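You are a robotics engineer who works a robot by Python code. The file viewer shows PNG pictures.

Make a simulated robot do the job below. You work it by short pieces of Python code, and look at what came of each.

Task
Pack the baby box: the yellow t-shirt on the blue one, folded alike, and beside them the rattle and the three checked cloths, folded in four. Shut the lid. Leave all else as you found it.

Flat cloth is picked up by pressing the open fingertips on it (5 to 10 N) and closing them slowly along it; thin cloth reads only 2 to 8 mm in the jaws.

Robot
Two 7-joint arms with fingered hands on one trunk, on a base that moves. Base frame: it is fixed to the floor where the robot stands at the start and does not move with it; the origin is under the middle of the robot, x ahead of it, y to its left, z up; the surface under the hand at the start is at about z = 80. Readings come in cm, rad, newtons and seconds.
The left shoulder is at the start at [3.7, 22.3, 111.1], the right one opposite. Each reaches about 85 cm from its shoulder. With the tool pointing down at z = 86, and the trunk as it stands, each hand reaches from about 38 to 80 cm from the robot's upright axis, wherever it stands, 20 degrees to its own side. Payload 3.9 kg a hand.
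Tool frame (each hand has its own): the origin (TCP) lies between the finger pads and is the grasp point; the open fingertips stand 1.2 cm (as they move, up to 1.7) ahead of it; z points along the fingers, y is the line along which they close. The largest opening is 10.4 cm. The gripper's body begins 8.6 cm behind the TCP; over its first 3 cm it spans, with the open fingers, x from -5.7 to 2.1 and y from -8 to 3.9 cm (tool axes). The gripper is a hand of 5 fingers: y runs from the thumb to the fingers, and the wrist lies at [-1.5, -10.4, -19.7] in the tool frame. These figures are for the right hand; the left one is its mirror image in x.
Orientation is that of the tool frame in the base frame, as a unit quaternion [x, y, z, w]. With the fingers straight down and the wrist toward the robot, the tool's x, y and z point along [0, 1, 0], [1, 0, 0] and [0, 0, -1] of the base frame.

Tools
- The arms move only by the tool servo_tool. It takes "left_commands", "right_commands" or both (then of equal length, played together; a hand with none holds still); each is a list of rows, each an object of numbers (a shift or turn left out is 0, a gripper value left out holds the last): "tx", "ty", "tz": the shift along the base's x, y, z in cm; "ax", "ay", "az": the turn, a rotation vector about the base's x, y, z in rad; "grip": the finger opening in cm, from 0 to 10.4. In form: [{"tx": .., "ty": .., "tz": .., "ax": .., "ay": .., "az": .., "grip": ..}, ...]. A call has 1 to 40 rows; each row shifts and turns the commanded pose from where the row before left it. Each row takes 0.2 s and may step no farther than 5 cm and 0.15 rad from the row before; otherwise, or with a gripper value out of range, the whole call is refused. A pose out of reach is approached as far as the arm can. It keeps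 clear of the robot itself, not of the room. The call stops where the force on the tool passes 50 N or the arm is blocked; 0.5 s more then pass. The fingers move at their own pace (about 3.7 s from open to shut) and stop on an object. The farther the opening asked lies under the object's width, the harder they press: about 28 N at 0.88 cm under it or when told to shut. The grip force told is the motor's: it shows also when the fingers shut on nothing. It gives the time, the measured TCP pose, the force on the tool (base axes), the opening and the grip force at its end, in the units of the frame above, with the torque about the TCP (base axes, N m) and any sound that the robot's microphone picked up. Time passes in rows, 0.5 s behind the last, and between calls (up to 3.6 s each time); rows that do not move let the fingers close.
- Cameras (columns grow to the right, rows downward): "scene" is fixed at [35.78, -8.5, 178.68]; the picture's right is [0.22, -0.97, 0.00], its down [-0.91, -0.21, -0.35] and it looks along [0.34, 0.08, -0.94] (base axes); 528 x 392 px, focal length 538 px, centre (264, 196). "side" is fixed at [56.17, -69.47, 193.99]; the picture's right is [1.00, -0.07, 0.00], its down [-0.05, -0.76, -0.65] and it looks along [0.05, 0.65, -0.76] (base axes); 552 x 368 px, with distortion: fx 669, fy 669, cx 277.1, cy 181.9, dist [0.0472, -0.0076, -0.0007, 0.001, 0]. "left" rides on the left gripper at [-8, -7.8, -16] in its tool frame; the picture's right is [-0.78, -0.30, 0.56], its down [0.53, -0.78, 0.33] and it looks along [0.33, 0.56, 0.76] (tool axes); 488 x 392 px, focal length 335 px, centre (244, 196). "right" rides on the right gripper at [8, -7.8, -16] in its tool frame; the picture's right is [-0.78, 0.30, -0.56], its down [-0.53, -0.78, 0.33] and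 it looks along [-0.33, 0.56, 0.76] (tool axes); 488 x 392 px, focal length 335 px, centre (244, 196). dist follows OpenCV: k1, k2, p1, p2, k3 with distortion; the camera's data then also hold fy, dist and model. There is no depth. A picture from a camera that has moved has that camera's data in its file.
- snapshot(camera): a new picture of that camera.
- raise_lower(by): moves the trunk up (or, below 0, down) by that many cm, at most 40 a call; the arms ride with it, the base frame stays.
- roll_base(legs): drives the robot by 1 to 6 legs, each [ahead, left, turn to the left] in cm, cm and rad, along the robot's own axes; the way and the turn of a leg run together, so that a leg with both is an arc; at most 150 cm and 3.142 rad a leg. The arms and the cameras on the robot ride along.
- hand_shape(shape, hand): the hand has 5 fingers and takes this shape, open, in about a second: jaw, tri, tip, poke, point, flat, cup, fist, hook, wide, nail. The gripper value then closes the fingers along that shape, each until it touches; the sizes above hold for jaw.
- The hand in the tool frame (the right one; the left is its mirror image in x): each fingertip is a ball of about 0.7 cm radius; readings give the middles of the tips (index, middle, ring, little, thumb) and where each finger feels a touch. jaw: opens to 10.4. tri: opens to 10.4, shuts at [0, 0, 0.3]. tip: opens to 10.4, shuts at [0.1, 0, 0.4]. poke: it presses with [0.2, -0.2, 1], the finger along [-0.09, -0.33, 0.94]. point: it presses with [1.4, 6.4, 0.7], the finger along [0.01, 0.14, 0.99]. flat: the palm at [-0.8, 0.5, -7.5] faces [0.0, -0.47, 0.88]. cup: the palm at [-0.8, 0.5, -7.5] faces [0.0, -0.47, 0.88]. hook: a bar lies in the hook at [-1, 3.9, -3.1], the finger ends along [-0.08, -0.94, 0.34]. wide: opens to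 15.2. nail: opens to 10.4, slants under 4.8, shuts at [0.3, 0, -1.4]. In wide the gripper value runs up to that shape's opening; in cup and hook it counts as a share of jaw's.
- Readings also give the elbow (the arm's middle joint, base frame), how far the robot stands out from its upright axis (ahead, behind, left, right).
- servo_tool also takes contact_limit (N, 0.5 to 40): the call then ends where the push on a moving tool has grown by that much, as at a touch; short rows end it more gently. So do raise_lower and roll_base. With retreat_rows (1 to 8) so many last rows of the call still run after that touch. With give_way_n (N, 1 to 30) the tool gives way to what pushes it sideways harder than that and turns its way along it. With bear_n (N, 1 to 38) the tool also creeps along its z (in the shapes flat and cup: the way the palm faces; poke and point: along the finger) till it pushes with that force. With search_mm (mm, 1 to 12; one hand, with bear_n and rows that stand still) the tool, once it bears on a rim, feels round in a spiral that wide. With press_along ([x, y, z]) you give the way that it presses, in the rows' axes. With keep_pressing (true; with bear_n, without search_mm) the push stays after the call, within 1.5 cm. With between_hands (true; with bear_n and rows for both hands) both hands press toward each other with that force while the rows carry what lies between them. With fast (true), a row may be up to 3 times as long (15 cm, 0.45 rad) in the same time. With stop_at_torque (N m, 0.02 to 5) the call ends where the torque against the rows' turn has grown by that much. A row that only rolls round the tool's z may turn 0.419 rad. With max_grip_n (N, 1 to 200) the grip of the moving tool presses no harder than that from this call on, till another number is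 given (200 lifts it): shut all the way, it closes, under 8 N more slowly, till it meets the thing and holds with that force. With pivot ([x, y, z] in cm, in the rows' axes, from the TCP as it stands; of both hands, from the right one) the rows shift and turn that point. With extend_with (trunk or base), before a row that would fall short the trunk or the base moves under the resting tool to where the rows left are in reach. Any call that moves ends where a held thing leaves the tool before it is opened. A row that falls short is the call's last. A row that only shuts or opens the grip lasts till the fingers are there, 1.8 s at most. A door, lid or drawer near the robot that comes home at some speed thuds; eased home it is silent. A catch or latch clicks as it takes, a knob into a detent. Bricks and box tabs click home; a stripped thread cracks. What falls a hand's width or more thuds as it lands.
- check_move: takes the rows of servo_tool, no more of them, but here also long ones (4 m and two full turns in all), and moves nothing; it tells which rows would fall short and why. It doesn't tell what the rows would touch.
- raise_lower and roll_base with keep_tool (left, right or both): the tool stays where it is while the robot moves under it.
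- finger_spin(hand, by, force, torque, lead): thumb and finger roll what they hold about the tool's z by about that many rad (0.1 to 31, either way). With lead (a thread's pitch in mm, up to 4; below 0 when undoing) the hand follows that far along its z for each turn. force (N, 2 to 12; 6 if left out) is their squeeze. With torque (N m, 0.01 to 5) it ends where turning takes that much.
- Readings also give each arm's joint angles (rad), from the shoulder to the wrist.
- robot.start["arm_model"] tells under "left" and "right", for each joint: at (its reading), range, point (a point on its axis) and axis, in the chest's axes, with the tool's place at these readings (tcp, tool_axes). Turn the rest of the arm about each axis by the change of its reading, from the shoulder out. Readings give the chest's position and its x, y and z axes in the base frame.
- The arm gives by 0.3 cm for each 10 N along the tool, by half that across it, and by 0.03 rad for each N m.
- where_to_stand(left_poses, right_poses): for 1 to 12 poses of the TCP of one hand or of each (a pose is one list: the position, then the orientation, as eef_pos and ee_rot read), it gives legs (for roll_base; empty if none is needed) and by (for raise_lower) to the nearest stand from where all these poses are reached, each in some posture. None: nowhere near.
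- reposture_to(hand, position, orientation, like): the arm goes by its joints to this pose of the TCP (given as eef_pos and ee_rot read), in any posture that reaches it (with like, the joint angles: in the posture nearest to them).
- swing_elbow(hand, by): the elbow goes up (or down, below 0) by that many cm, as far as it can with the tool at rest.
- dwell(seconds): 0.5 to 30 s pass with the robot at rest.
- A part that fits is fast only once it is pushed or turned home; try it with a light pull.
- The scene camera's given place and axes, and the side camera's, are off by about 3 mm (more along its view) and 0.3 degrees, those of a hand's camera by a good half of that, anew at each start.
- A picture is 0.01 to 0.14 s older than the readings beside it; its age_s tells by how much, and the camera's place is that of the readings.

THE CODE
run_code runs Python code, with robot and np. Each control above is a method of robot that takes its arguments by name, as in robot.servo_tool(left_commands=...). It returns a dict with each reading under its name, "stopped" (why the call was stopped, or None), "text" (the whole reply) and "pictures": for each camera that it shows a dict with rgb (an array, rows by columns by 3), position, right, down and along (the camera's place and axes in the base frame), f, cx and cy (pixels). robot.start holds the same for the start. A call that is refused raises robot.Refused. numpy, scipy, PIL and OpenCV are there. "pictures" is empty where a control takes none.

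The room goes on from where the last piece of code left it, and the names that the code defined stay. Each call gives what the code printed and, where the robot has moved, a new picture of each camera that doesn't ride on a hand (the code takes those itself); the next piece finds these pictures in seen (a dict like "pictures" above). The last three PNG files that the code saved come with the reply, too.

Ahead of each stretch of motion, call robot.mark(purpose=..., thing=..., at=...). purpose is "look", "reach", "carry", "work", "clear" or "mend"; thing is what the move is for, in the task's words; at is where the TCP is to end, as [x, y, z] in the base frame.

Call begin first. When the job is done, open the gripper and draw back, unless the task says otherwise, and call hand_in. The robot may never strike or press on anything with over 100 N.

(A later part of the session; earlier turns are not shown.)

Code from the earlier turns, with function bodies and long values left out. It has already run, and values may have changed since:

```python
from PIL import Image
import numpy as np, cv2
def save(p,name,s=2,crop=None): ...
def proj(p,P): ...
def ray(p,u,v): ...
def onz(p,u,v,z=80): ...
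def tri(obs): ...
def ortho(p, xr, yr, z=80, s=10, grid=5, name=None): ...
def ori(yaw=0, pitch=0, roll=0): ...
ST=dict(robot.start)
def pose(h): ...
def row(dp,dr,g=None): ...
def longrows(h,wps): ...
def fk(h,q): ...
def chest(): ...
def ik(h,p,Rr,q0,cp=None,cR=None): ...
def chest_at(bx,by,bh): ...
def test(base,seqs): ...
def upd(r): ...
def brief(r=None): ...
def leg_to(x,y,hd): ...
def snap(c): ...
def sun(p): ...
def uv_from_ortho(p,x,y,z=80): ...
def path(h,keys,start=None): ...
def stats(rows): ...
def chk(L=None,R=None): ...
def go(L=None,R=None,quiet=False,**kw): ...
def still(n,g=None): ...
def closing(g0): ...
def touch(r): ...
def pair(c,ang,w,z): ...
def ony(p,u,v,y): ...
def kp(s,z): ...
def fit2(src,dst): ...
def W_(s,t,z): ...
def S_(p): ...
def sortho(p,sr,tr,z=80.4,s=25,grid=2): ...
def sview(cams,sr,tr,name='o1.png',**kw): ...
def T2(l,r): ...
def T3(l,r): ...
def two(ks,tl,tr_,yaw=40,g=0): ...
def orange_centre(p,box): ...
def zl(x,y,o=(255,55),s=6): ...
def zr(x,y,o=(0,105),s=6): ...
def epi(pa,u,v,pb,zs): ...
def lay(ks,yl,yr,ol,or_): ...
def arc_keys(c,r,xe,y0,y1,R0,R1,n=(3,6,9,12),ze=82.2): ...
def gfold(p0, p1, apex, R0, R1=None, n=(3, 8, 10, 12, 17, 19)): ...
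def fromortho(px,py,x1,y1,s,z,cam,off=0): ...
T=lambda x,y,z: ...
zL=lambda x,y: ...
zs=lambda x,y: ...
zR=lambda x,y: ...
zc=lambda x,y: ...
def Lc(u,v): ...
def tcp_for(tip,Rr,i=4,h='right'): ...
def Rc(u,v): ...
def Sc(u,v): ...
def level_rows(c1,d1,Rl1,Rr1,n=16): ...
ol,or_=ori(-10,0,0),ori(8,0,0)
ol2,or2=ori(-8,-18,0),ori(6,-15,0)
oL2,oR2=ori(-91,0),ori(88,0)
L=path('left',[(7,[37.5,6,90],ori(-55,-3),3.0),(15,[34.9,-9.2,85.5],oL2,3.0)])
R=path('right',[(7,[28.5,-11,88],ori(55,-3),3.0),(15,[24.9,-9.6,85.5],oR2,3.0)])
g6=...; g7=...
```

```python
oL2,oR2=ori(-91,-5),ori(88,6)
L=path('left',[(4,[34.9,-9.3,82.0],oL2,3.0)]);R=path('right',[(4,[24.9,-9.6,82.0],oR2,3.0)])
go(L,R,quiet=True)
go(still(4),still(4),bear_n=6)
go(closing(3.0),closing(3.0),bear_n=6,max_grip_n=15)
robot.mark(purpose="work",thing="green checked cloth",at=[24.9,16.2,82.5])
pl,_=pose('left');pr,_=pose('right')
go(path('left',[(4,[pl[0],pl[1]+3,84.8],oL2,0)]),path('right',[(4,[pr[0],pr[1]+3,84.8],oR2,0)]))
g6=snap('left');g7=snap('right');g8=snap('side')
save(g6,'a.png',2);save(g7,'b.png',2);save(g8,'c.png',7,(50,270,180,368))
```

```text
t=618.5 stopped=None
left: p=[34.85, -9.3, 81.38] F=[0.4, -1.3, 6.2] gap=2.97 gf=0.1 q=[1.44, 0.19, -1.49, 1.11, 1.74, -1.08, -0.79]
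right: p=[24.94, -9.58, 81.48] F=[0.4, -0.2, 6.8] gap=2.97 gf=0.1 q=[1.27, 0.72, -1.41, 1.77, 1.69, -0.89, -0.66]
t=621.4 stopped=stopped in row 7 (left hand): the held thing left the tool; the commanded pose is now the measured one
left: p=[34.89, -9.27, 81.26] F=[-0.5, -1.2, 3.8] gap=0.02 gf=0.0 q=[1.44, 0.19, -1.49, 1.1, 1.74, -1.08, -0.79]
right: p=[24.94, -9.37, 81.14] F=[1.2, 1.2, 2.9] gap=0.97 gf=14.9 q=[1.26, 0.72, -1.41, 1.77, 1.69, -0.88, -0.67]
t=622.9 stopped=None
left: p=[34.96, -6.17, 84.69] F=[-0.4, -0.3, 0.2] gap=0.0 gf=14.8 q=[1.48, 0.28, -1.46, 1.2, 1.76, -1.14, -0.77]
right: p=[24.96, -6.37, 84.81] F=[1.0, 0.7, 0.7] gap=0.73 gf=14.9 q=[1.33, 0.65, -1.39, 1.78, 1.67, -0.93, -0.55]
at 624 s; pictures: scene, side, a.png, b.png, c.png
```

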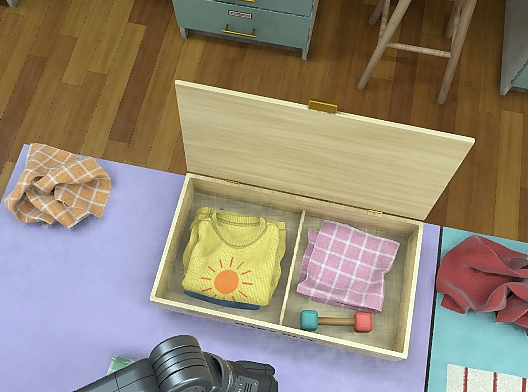

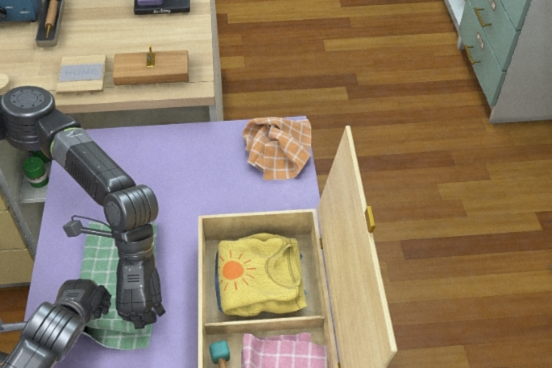

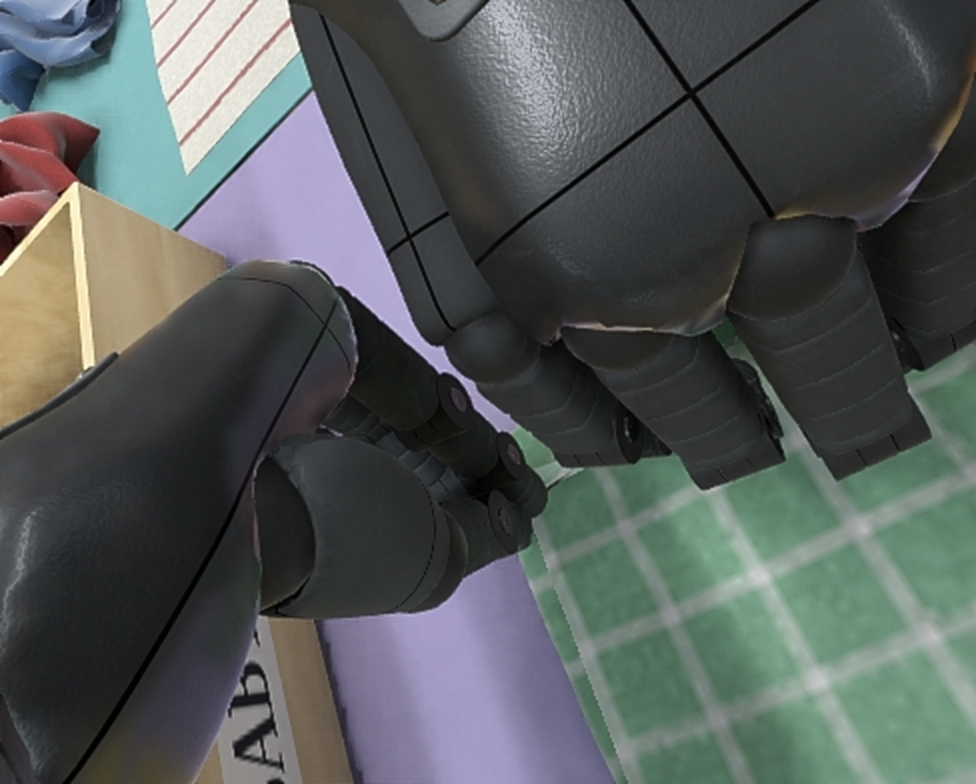

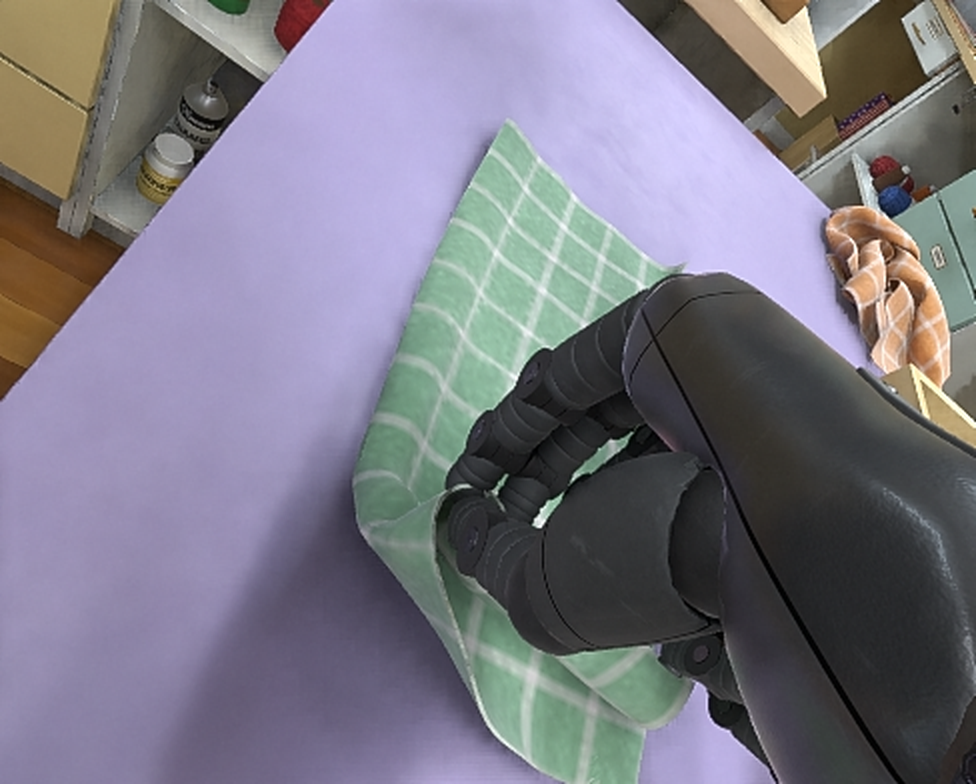

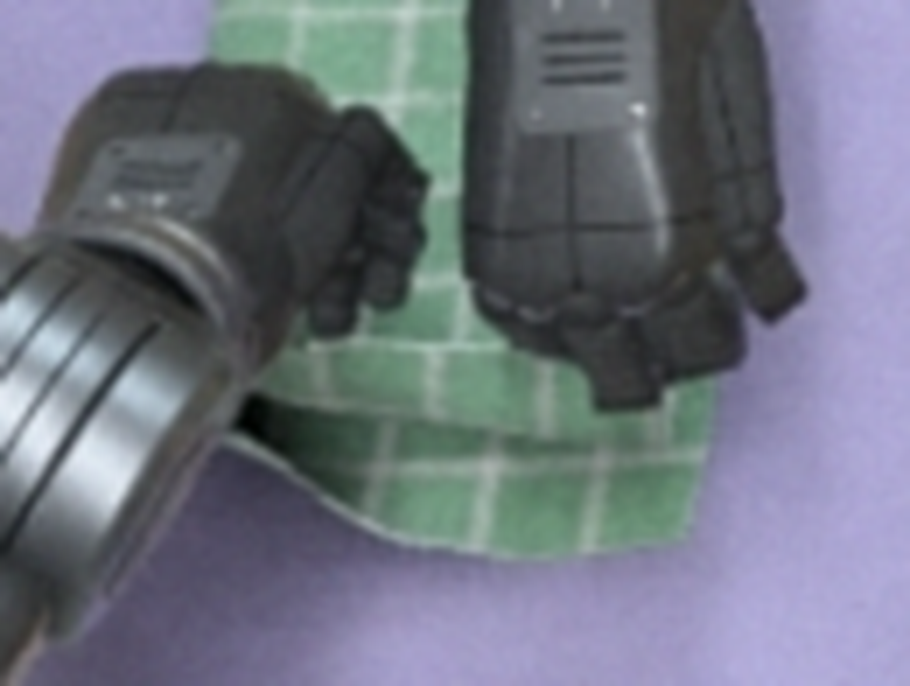

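```python
g6=snap('left');g7=snap('right');g8=snap('side')
save(g6,'a.png',6,(210,180,370,330));save(g7,'b.png',5,(160,200,380,392));save(g8,'c.png',9,(70,290,170,360))
for h in('left','right'):
    p,Rr=pose(h);print(h,ST[h+'_fingertips'],ST.get(h+'_touch'),[np.round(p+Rr.apply(t),1).tolist() for t in ST[h+'_fingertips']])
```

```text
left [[-0.76, 0.42, 0.49], [1.1, 0.23, 0.45], [2.72, 0.02, 0.06], [4.33, 0.27, -1.16], [0.12, -0.12, 0.32]] [[-0.89, 0.58, 1.0], None, None, None, None] [[34.2, -6.5, 84.2], [36.1, -6.4, 84.2], [37.7, -6.2, 84.6], [39.3, -6.6, 85.8], [35.1, -6.0, 84.4]]
right [[0.63, 0.97, 0.27], [-1.08, 0.76, 0.32], [-2.71, 0.6, 0.04], [-4.31, 0.92, -1.15], [0.14, -0.09, 0.04]] [None, None, None, None, [0.38, -2.64, 1.27]] [[24.4, -5.4, 84.6], [26.1, -5.6, 84.6], [27.7, -5.9, 84.8], [29.3, -5.7, 86.0], [24.8, -6.5, 84.8]]
at 626 s; pictures: a.png, b.png, c.png
```

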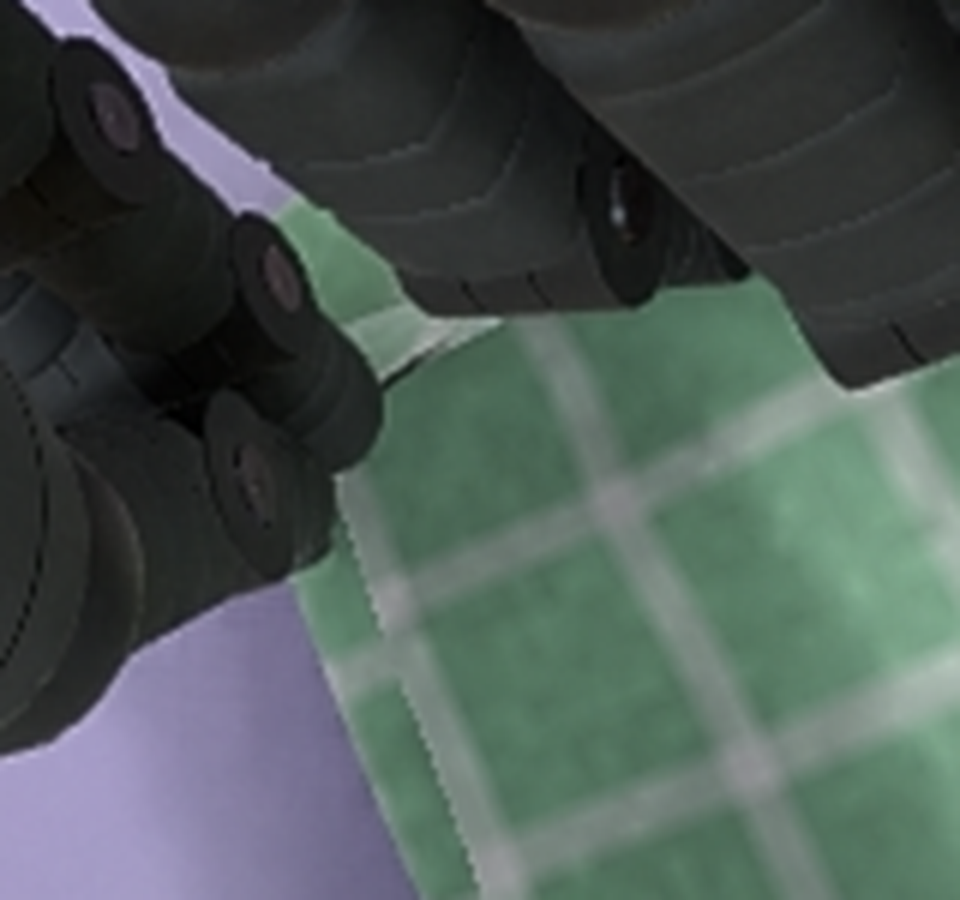

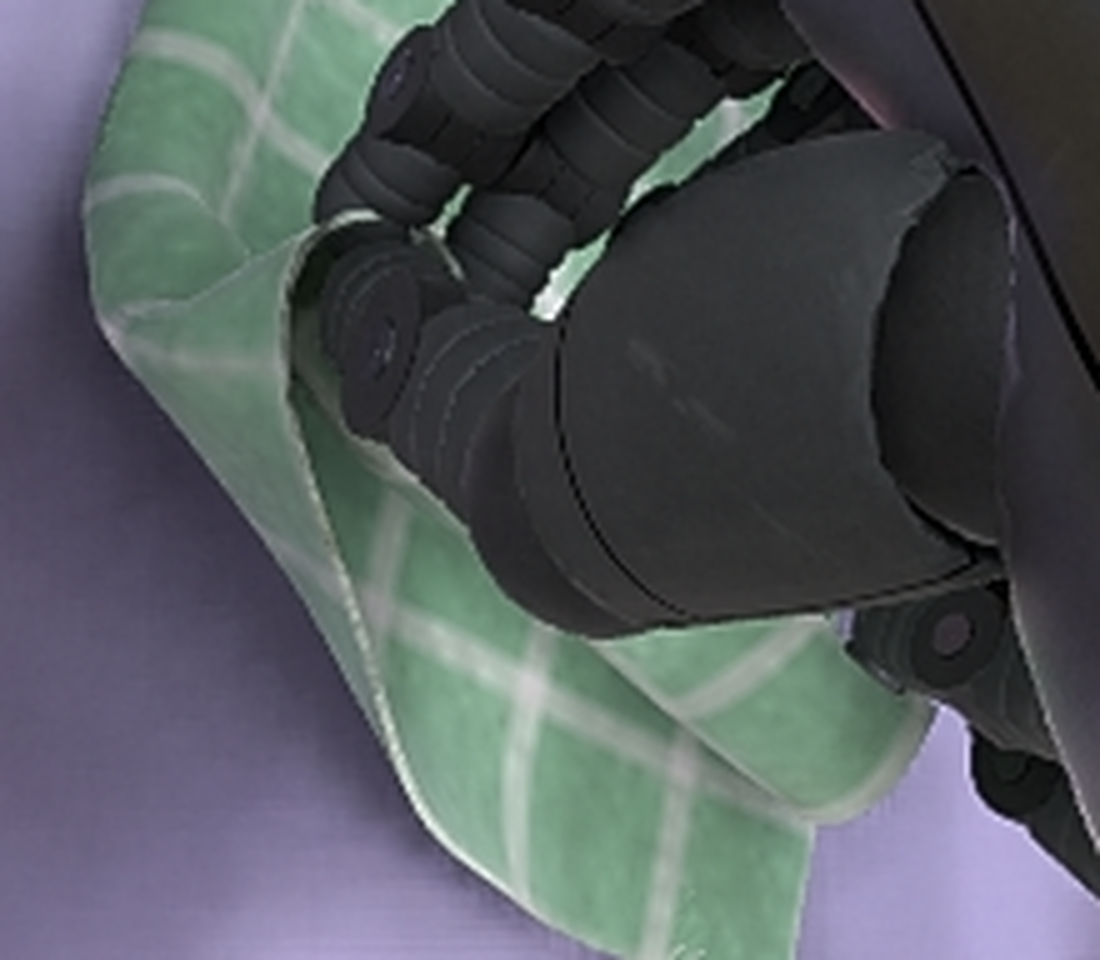

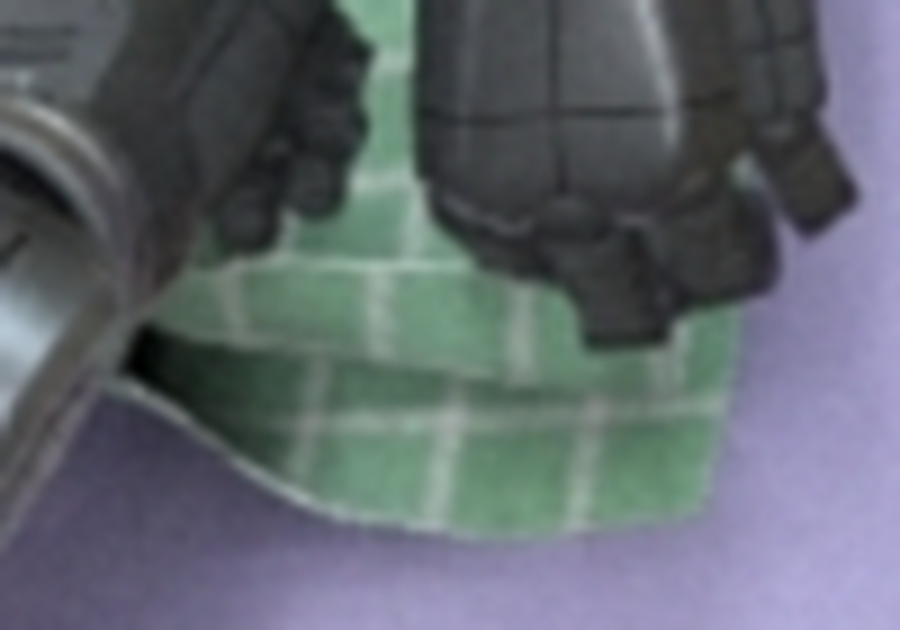

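```python
def Lc(u,v): return (g6,210+u/6,180+v/6)
def Rc(u,v): return (g7,160+u/5,200+v/5)
def Sc(u,v): return (g8,70+u/9,290+v/9)
for k,v in {'topfold_far':[Rc(830,822),Sc(680,398)],'t2':[Rc(680,712),Sc(520,380)],'t2up':[Rc(825,620),Sc(520,268)],'b_int':[Rc(682,770),Sc(592,412)],'b_int2':[Rc(530,690),Sc(452,417)],'crest':[Rc(935,705),Lc(345,330)],'t2upL':[Lc(500,320),Sc(520,268)],'line2':[Lc(610,500),Sc(530,262)],'line2b':[Lc(850,390),Sc(410,250)],'b_far':[Rc(812,835),Sc(722,405)]}.items():
    X,e=tri(v);print(k,np.round(X,1),e)
for uv in [(390,600),(610,500),(750,770),(500,875),(340,690),(345,480),(290,205)]: print(uv,np.round(onz(*Lc(*uv),80.6),1))
```

```text
topfold_far [36.  -8.4 81.5] [array([ 0.2, -0.5]), array([-0. ,  0.2])]
t2 [32.8 -8.  81.7] [array([ 0.6, -1.2]), array([-0. ,  0.5])]
t2up [33.1 -6.8 84.1] [array([ 1.2, -2.6]), array([0., 1.])]
b_int [34.  -8.2 80.5] [array([ 0.9, -1.7]), array([-0.1,  0.7])]
b_int2 [31.2 -8.  80.4] [array([ 1. , -1.7]), array([-0.1,  0.7])]
crest [34.1 -7.4 84.4] [array([-7.3, -6.6]), array([-9.6, -2. ])]
t2upL [32.7 -6.4 83.4] [array([-2.7,  4. ]), array([-1.4,  0.8])]
line2 [32.8 -5.  81.5] [array([ 0.5, -0.8]), array([ 0.3, -0.2])]
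line2b [30.2 -4.7 81.7] [array([-0.5,  0.7]), array([-0.2,  0.1])]
b_far [36.7 -8.2 80.5] [array([ 0.9, -1.8]), array([-0.1,  0.8])]
(390, 600) [35.9 -5.5 80.6]
(610, 500) [33.1 -5.2 80.6]
(750, 770) [33.1 -2.2 80.6]
(500, 875) [36.  -2.4 80.6]
(340, 690) [36.9 -4.9 80.6]
(345, 480) [35.8 -7.  80.6]
(290, 205) [ 35.  -10.3  80.6]
at 626 s; pictures: none, as the robot has not moved
```

```python
L=path('left',[(4,[34.9,-9.0,82.2],oL2,0),(8,[34.9,-10.6,82.1],oL2,2.6),(12,[34.9,-13.6,82.1],oL2,2.6),(15,[35.5,-13.6,87],oL2,2.6),(27,[37,17,98],ori(-50,0),2.6)])
R=path('right',[(4,[24.95,-9.0,82.2],oR2,0),(8,[24.95,-10.6,82.3],oR2,2.6),(12,[24.95,-13.6,82.3],oR2,2.6),(15,[24.5,-13.6,87],oR2,2.6),(19,[24.8,-12,89],oR2,5),(27,[28.5,-2,90],ori(88,2),5)])
if chk(L,R):
    robot.mark(purpose="mend",thing="green checked cloth",at=[24.95,-13.6,82.3])
    go(L[:15],R[:15])
    g6=snap('left');g7=snap('right');g8=snap('side')
    save(g6,'a.png',2);save(g7,'b.png',2);ortho(g8,(14,46),(-16,26),80.6,22,2,'c.png')
```

```text
L (27, np.float64(4.48), np.float64(0.06))
R (27, np.float64(2.1), np.float64(0.009))
['every row is in reach']
t=631.7 stopped=None
left: p=[35.48, -13.69, 86.91] F=[-0.3, -0.4, -0.3] gap=2.42 gf=0.0 q=[1.52, 0.07, -1.45, 1.0, 1.75, -1.16, -0.74]
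right: p=[24.52, -13.61, 86.96] F=[0.8, 1.1, 0.3] gap=2.66 gf=0.1 q=[1.33, 0.84, -1.33, 1.85, 1.8, -1.0, -0.68]
at 632 s; pictures: scene, side, a.png, b.png, c.png
```

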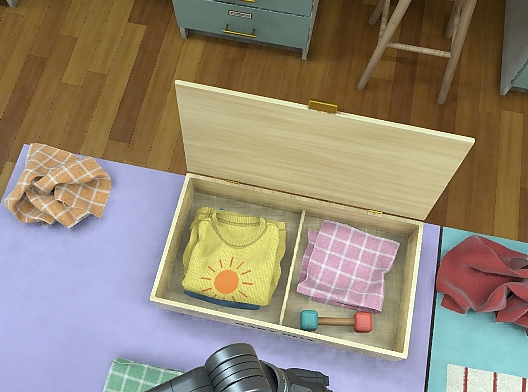

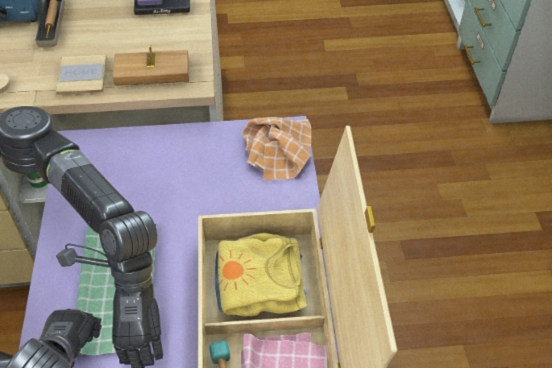

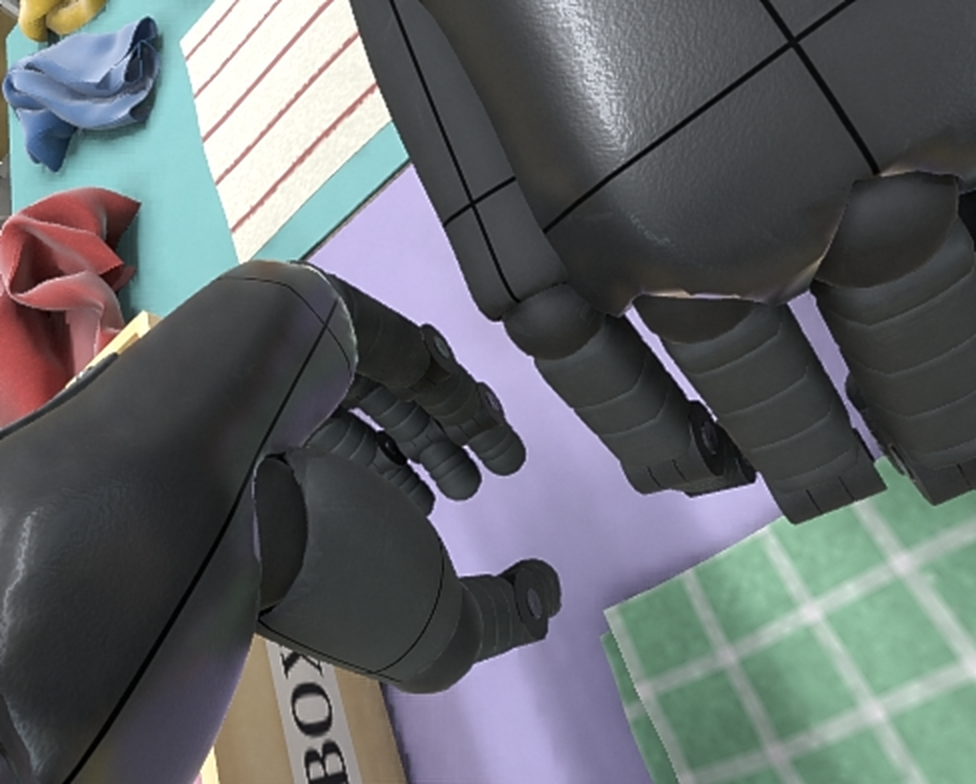

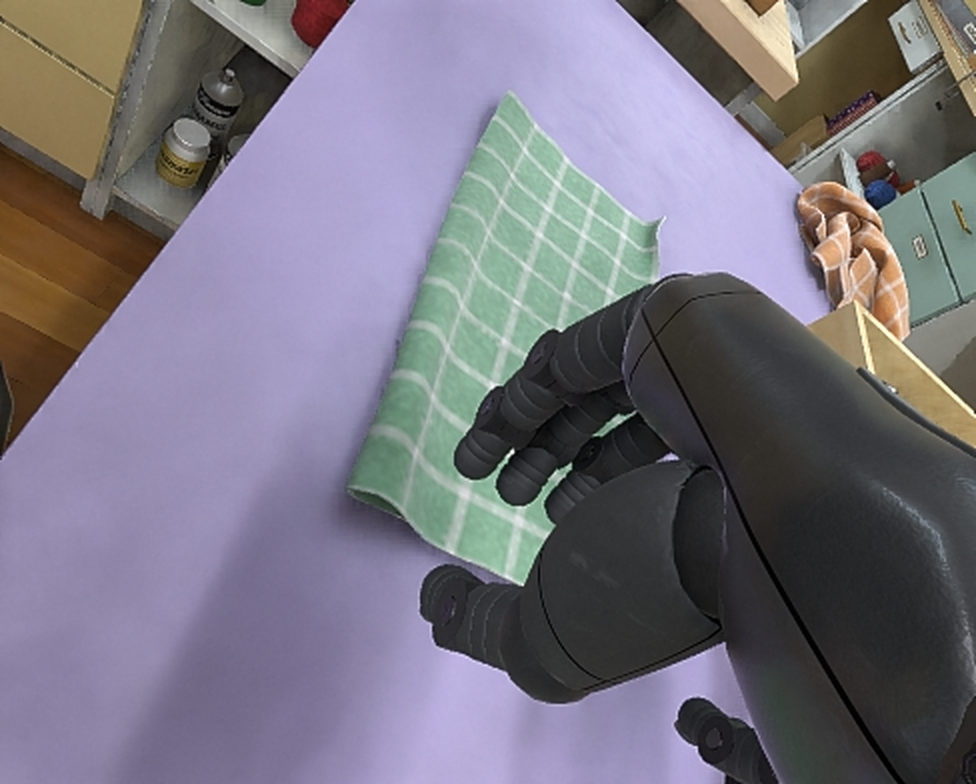

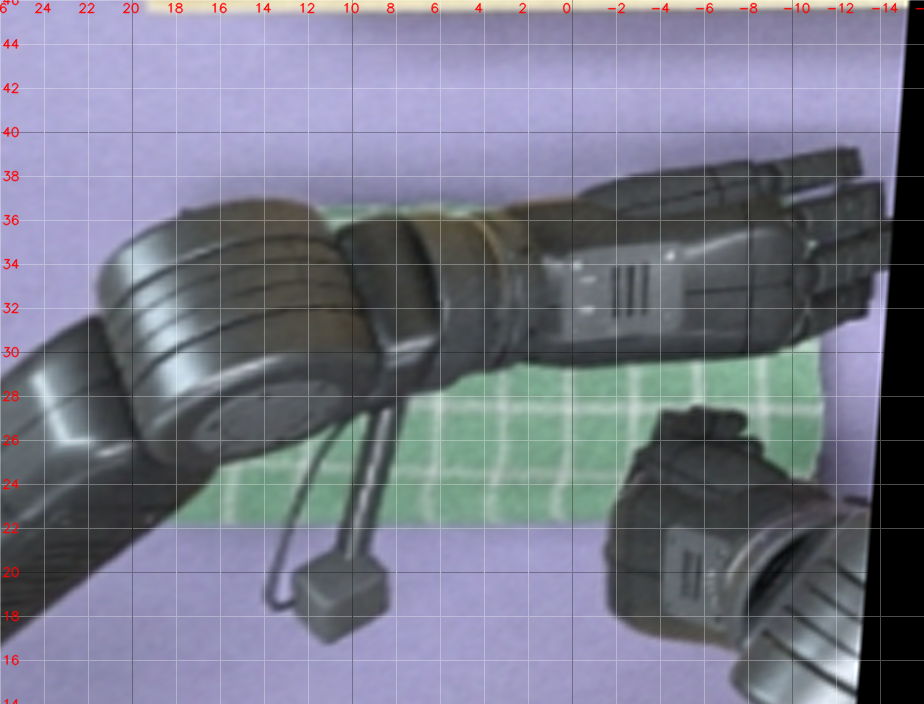

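```python
oC=ori(89,2)
L=path('left',[(6,[36.5,1,92],ori(-80,0),2.4),(15,[33,21,99],ori(-50,0),2.4)])
R=path('right',[(5,[25.2,-10.5,88],ori(88,4),5),(15,[29.3,2.6,86.5],oC,5)])
if chk(L,R):
    robot.mark(purpose="reach",thing="green checked cloth",at=[29.3,3.2,81.4])
    go(L,R)
    g6=snap('left');g7=snap('right');g8=snap('side')
    ortho(g6,(18,42),(-16,22),80.6,24,2,'a.png');ortho(g7,(18,42),(-16,22),80.6,24,2,'b.png');ortho(g8,(18,42),(-16,22),80.6,24,2,'c.png')
```

```text
L (15, np.float64(2.7), np.float64(0.058))
R (15, np.float64(1.86), np.float64(0.007))
['every row is in reach']
t=635.9 stopped=None
left: p=[32.91, 21.1, 99.05] F=[0.0, -0.2, 0.3] gap=2.29 gf=0.0 q=[1.65, 1.07, -1.33, 1.69, 1.76, -1.17, -0.27]
right: p=[29.33, 2.65, 86.52] F=[0.9, 1.2, 0.8] gap=4.84 gf=0.0 q=[1.44, 0.31, -1.43, 1.46, 1.66, -1.01, -0.5]
at 636 s; pictures: scene, side, a.png, b.png, c.png
```

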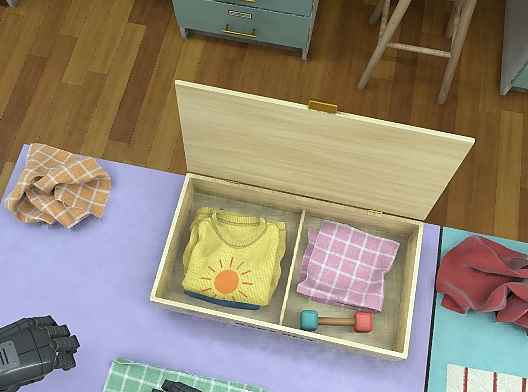

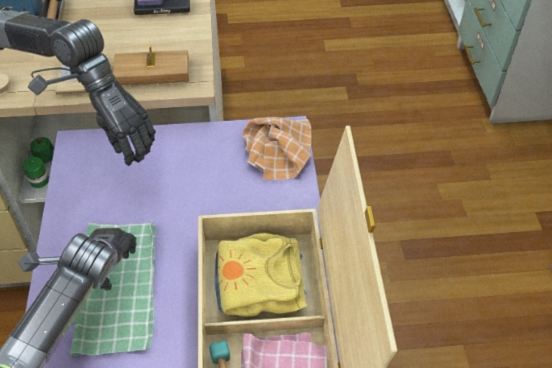

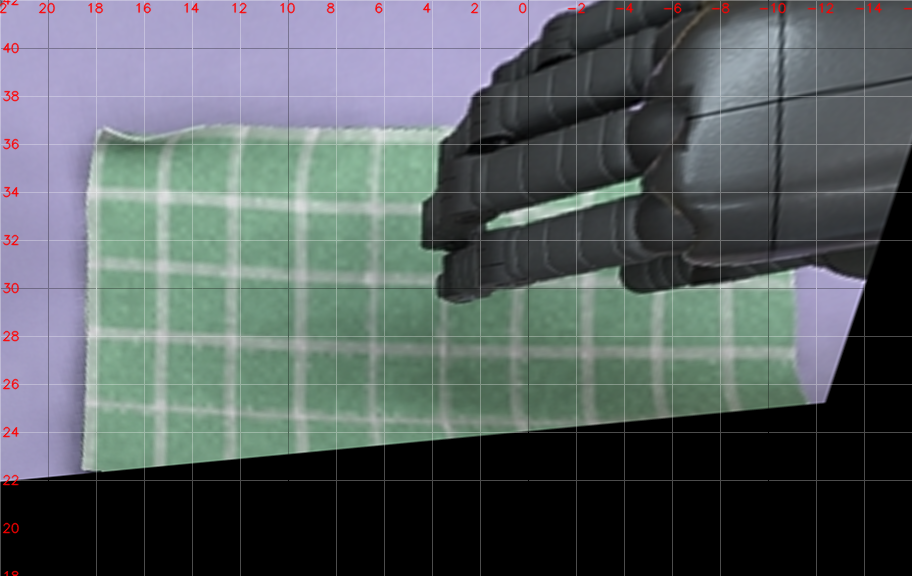

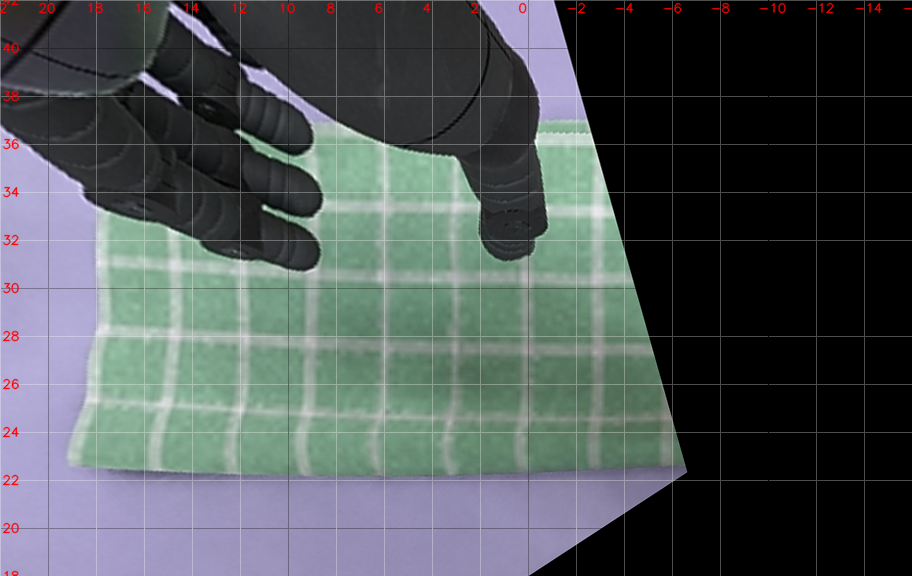

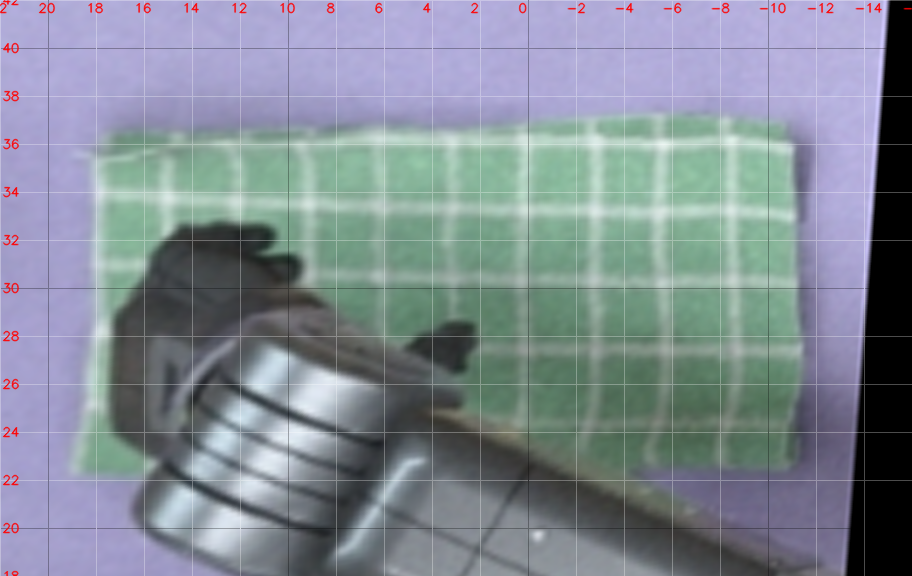

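```python
go(None,path('right',[(2,[28.9,3.15,84],oC,5),(4,[28.8,3.25,82.1],oC,5)]),quiet=True)
go(None,still(4),bear_n=8)
go(None,closing(5.0),bear_n=8,max_grip_n=20)
robot.mark(purpose="work",thing="green checked cloth",at=[28.8,3.25,97])
go(None,path('right',[(5,[28.8,3.25,86.5],oC,0)]))
g6=snap('left');g7=snap('right');g8=snap('side')
save(g6,'a.png',2);save(g7,'b.png',2);save(g8,'c.png',5,(40,200,200,368))
```

```text
t=638.3 stopped=None
left: p=[32.89, 21.09, 99.04] F=[-0.1, -0.2, 0.2] gap=2.29 gf=0.0 q=[1.65, 1.07, -1.33, 1.69, 1.76, -1.17, -0.27]
right: p=[28.79, 3.31, 81.4] F=[0.7, 0.7, 8.4] gap=4.88 gf=0.0 q=[1.35, 0.3, -1.46, 1.43, 1.6, -0.94, -0.55]
t=642.8 stopped=None
left: p=[32.91, 21.09, 99.02] F=[-0.1, -0.2, 0.2] gap=2.29 gf=0.1 q=[1.65, 1.06, -1.33, 1.68, 1.76, -1.17, -0.27]
right: p=[28.81, 3.43, 81.16] F=[1.5, 2.0, 8.9] gap=0.77 gf=20.1 q=[1.34, 0.3, -1.45, 1.43, 1.6, -0.93, -0.55]
t=644.6 stopped=None
left: p=[32.95, 21.1, 99.0] F=[-0.1, -0.2, 0.3] gap=2.29 gf=0.0 q=[1.65, 1.07, -1.33, 1.69, 1.76, -1.17, -0.27]
right: p=[28.75, 3.06, 86.08] F=[1.0, 1.4, 0.7] gap=0.31 gf=19.7 q=[1.42, 0.31, -1.41, 1.47, 1.63, -1.02, -0.49]
at 645 s; pictures: scene, side, a.png, b.png, c.png
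```

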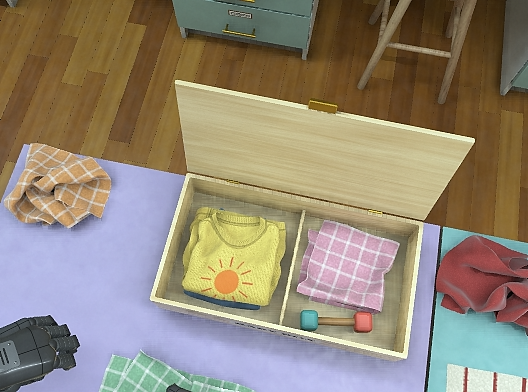

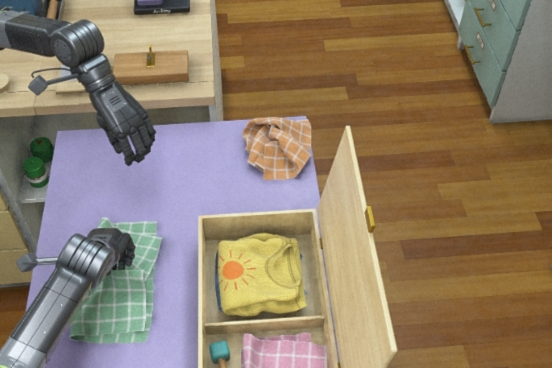

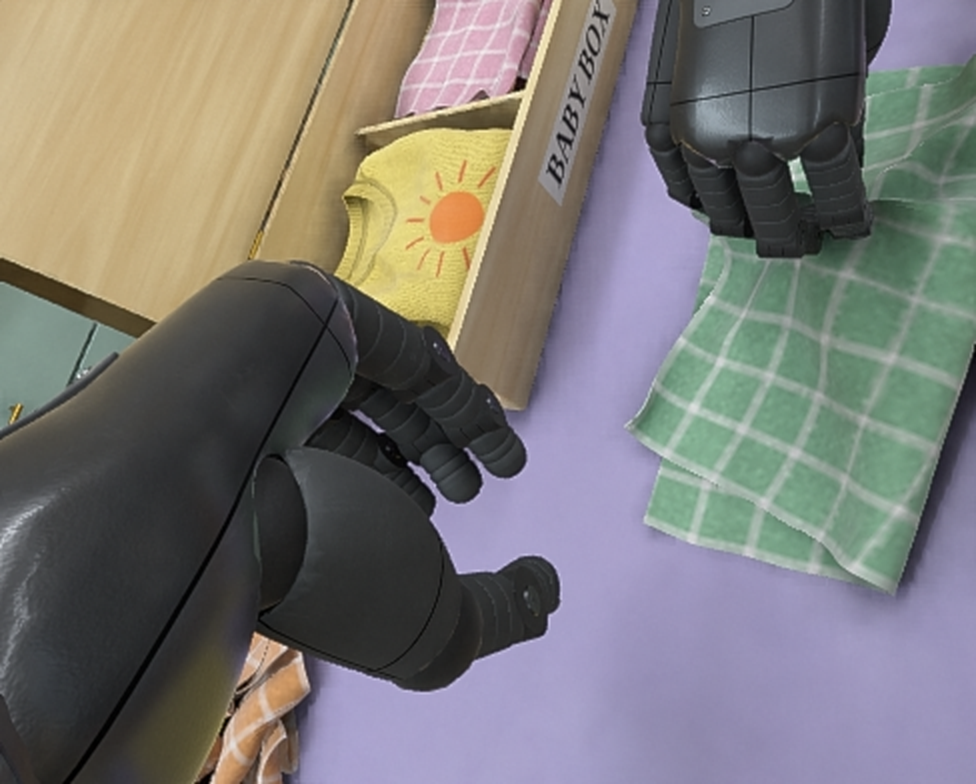

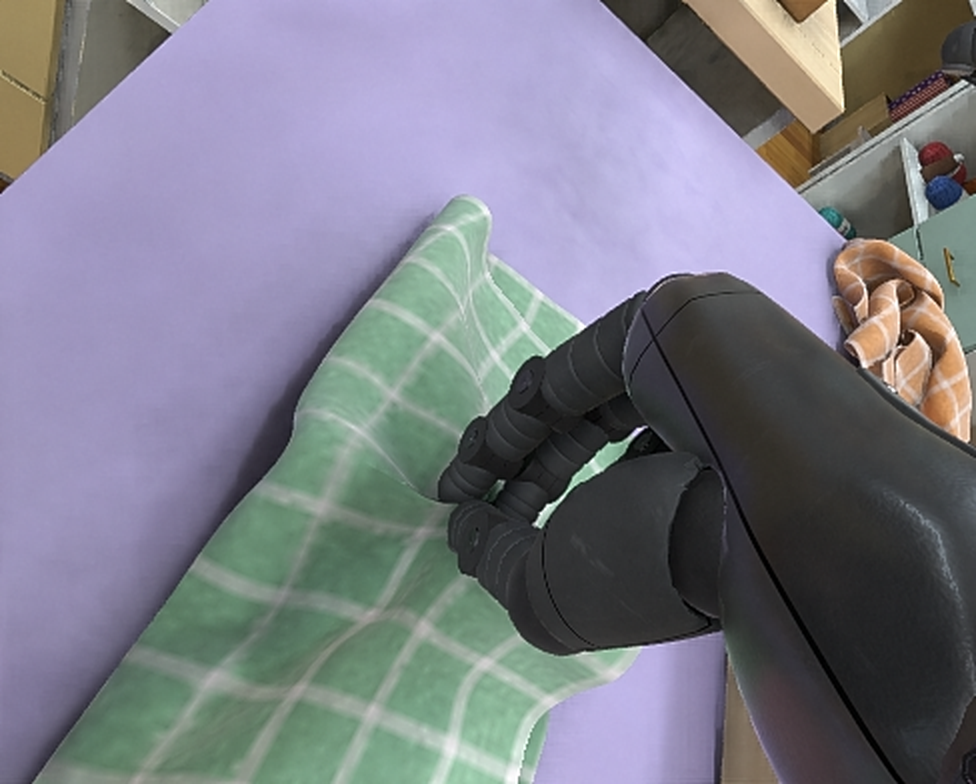

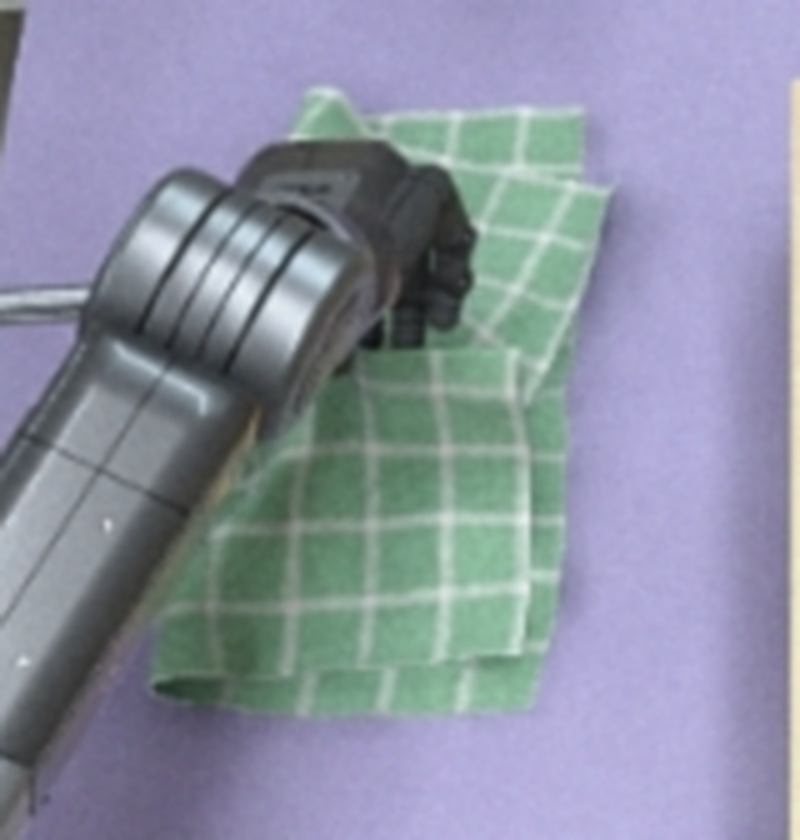

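```python
g9=snap('scene')
def Lc(u,v): return (g6,u/2,v/2)
def Sc(u,v): return (g8,40+u/5,200+v/5)
print('top left',tri([Lc(625,425),Sc(614,186)]))
print('bot left',tri([Lc(643,522),Sc(583,108)]))
print('tube left',tri([Lc(893,596),Sc(300,110)]))
for n,uv,z in [('top right',(522,652),80.8),('bot right',(530,710),80.2),('tube right',(152,688),80.8),('ridge far',(517,350),84)]: print(n,np.round(onz(*Sc(*uv),z),1))
ortho(g8,(18,42),(-16,22),80.6,24,2,'c.png');ortho(g6,(18,42),(-16,22),80.6,24,2,'a.png');save(g6,'b.png',4,(290,0,488,310))
```

```text
top left (array([38.4477457 , 13.49013904, 81.82804748]), [array([ 1.8, -0.6]), array([ 0.8, -0.7])])
bot left (array([36.71596387, 18.44336854, 80.70763687]), [array([ 1.1, -0.4]), array([ 0.5, -0.4])])
tube left (array([24.90598846, 19.17141838, 80.71537043]), [array([ 2.9, -0.4]), array([ 1. , -0.4])])
top right [35.6 -7.2 80.8]
bot right [36.  -9.3 80.2]
tube right [22.1 -7.7 80.8]
ridge far [35.2  4.1 84. ]
at 645 s; pictures: c.png, a.png, b.png
```

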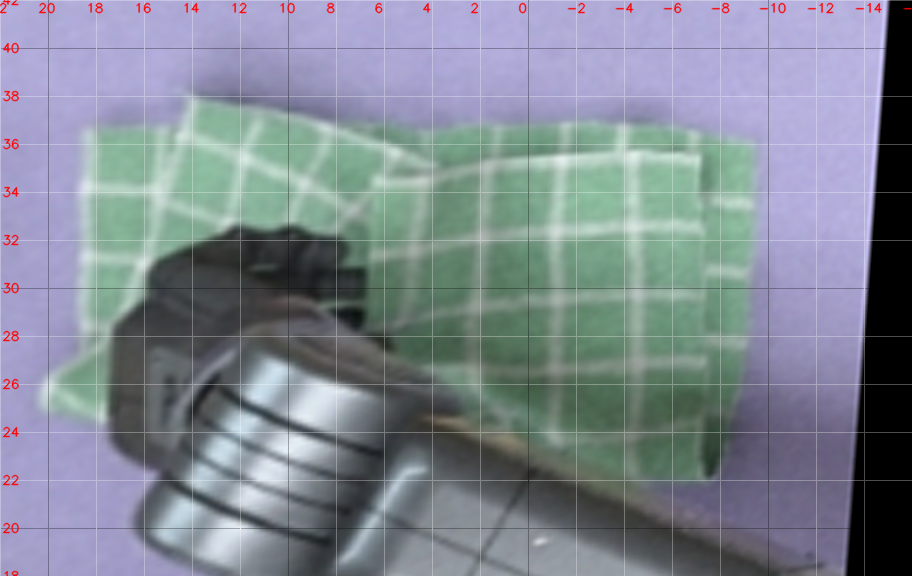

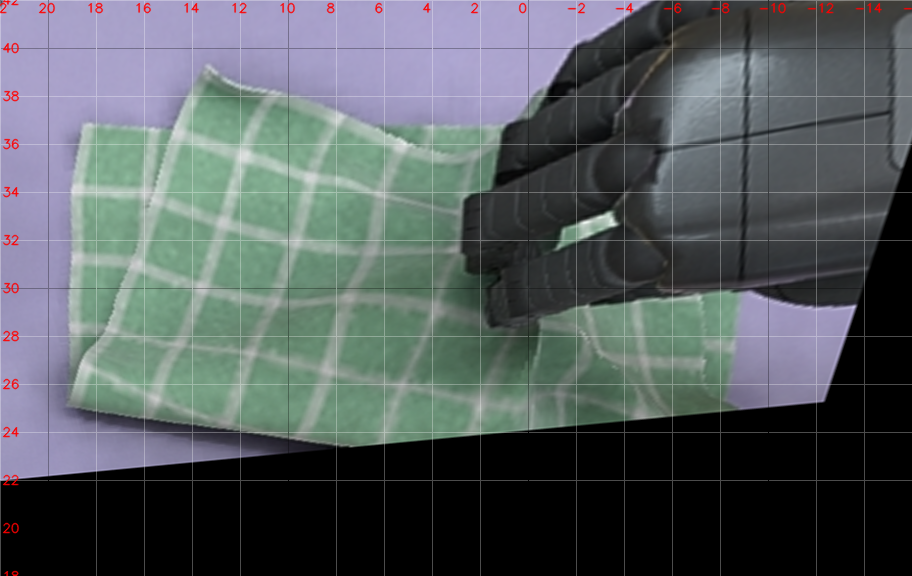

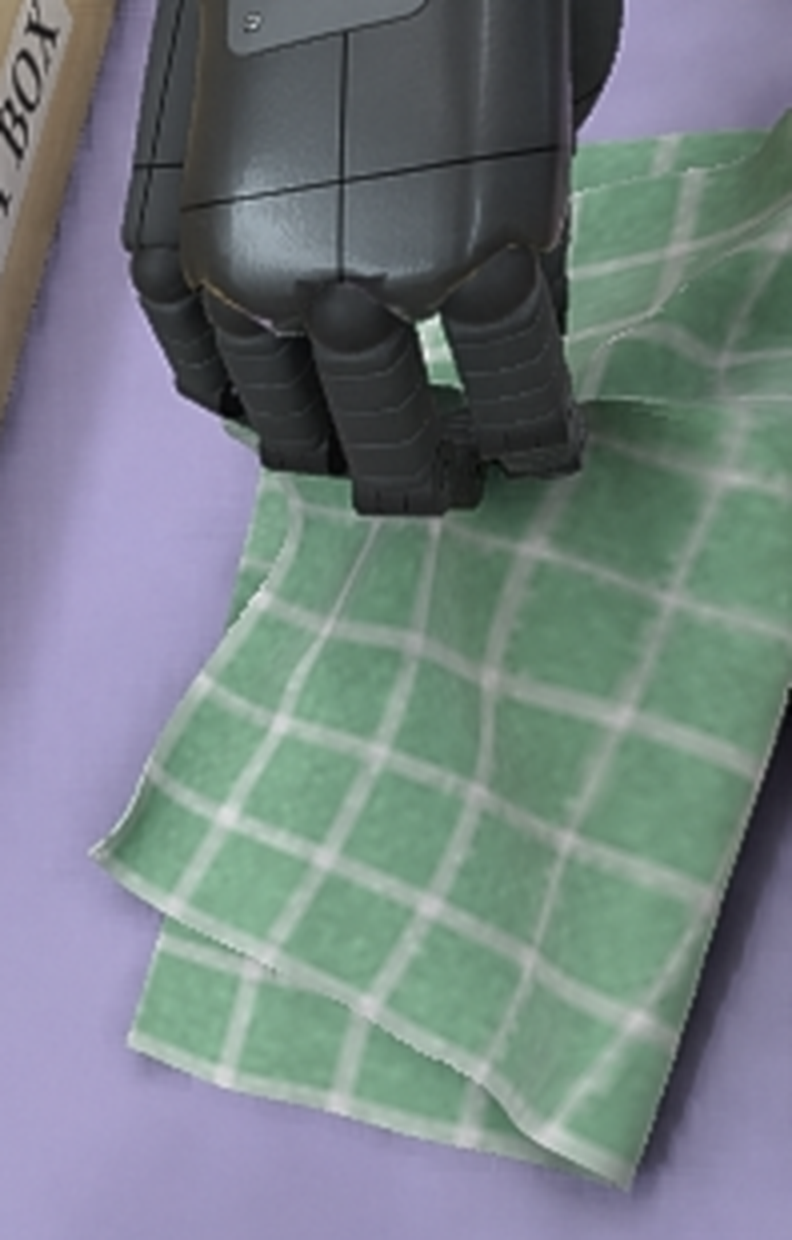

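```python
R=path('right',[(5,[28.8,2.6,81.7],oC,0),(13,[28.8,2.4,81.6],oC,5.0),(16,[29.2,1.5,86],oC,5.0),(28,[33.8,-6.2,86.5],ori(6,0),2.4)])
L=still(12,2.4)+path('left',[(9,[36,15.5,91],ori(-30,0),2.4),(16,[36.8,13,86.5],ori(-19,0),2.4)])
if chk(L,R):
    robot.mark(purpose="mend",thing="green checked cloth",at=[33.8,-6.2,86.5])
    go(L,R)
    g6=snap('left');g7=snap('right');g8=snap('side')
    ortho(g6,(18,42),(-16,22),80.6,24,2,'a.png');ortho(g7,(18,42),(-16,22),80.6,24,2,'b.png');ortho(g8,(18,42),(-16,22),80.6,24,2,'c.png')
```

```text
L (28, np.float64(1.34), np.float64(0.039))
R (28, np.float64(2.13), np.float64(0.121))
['every row is in reach']
t=651.6 stopped=None
left: p=[36.82, 12.94, 86.52] F=[-0.4, -0.3, 0.2] gap=2.29 gf=0.0 q=[1.49, 0.83, -1.5, 1.77, 1.04, -1.02, 0.72]
right: p=[33.78, -6.2, 86.48] F=[0.7, 1.3, 0.9] gap=2.33 gf=0.0 q=[1.46, 0.4, -1.49, 1.77, 0.78, -1.41, 1.29]
at 652 s; pictures: scene, side, a.png, b.png, c.png
```

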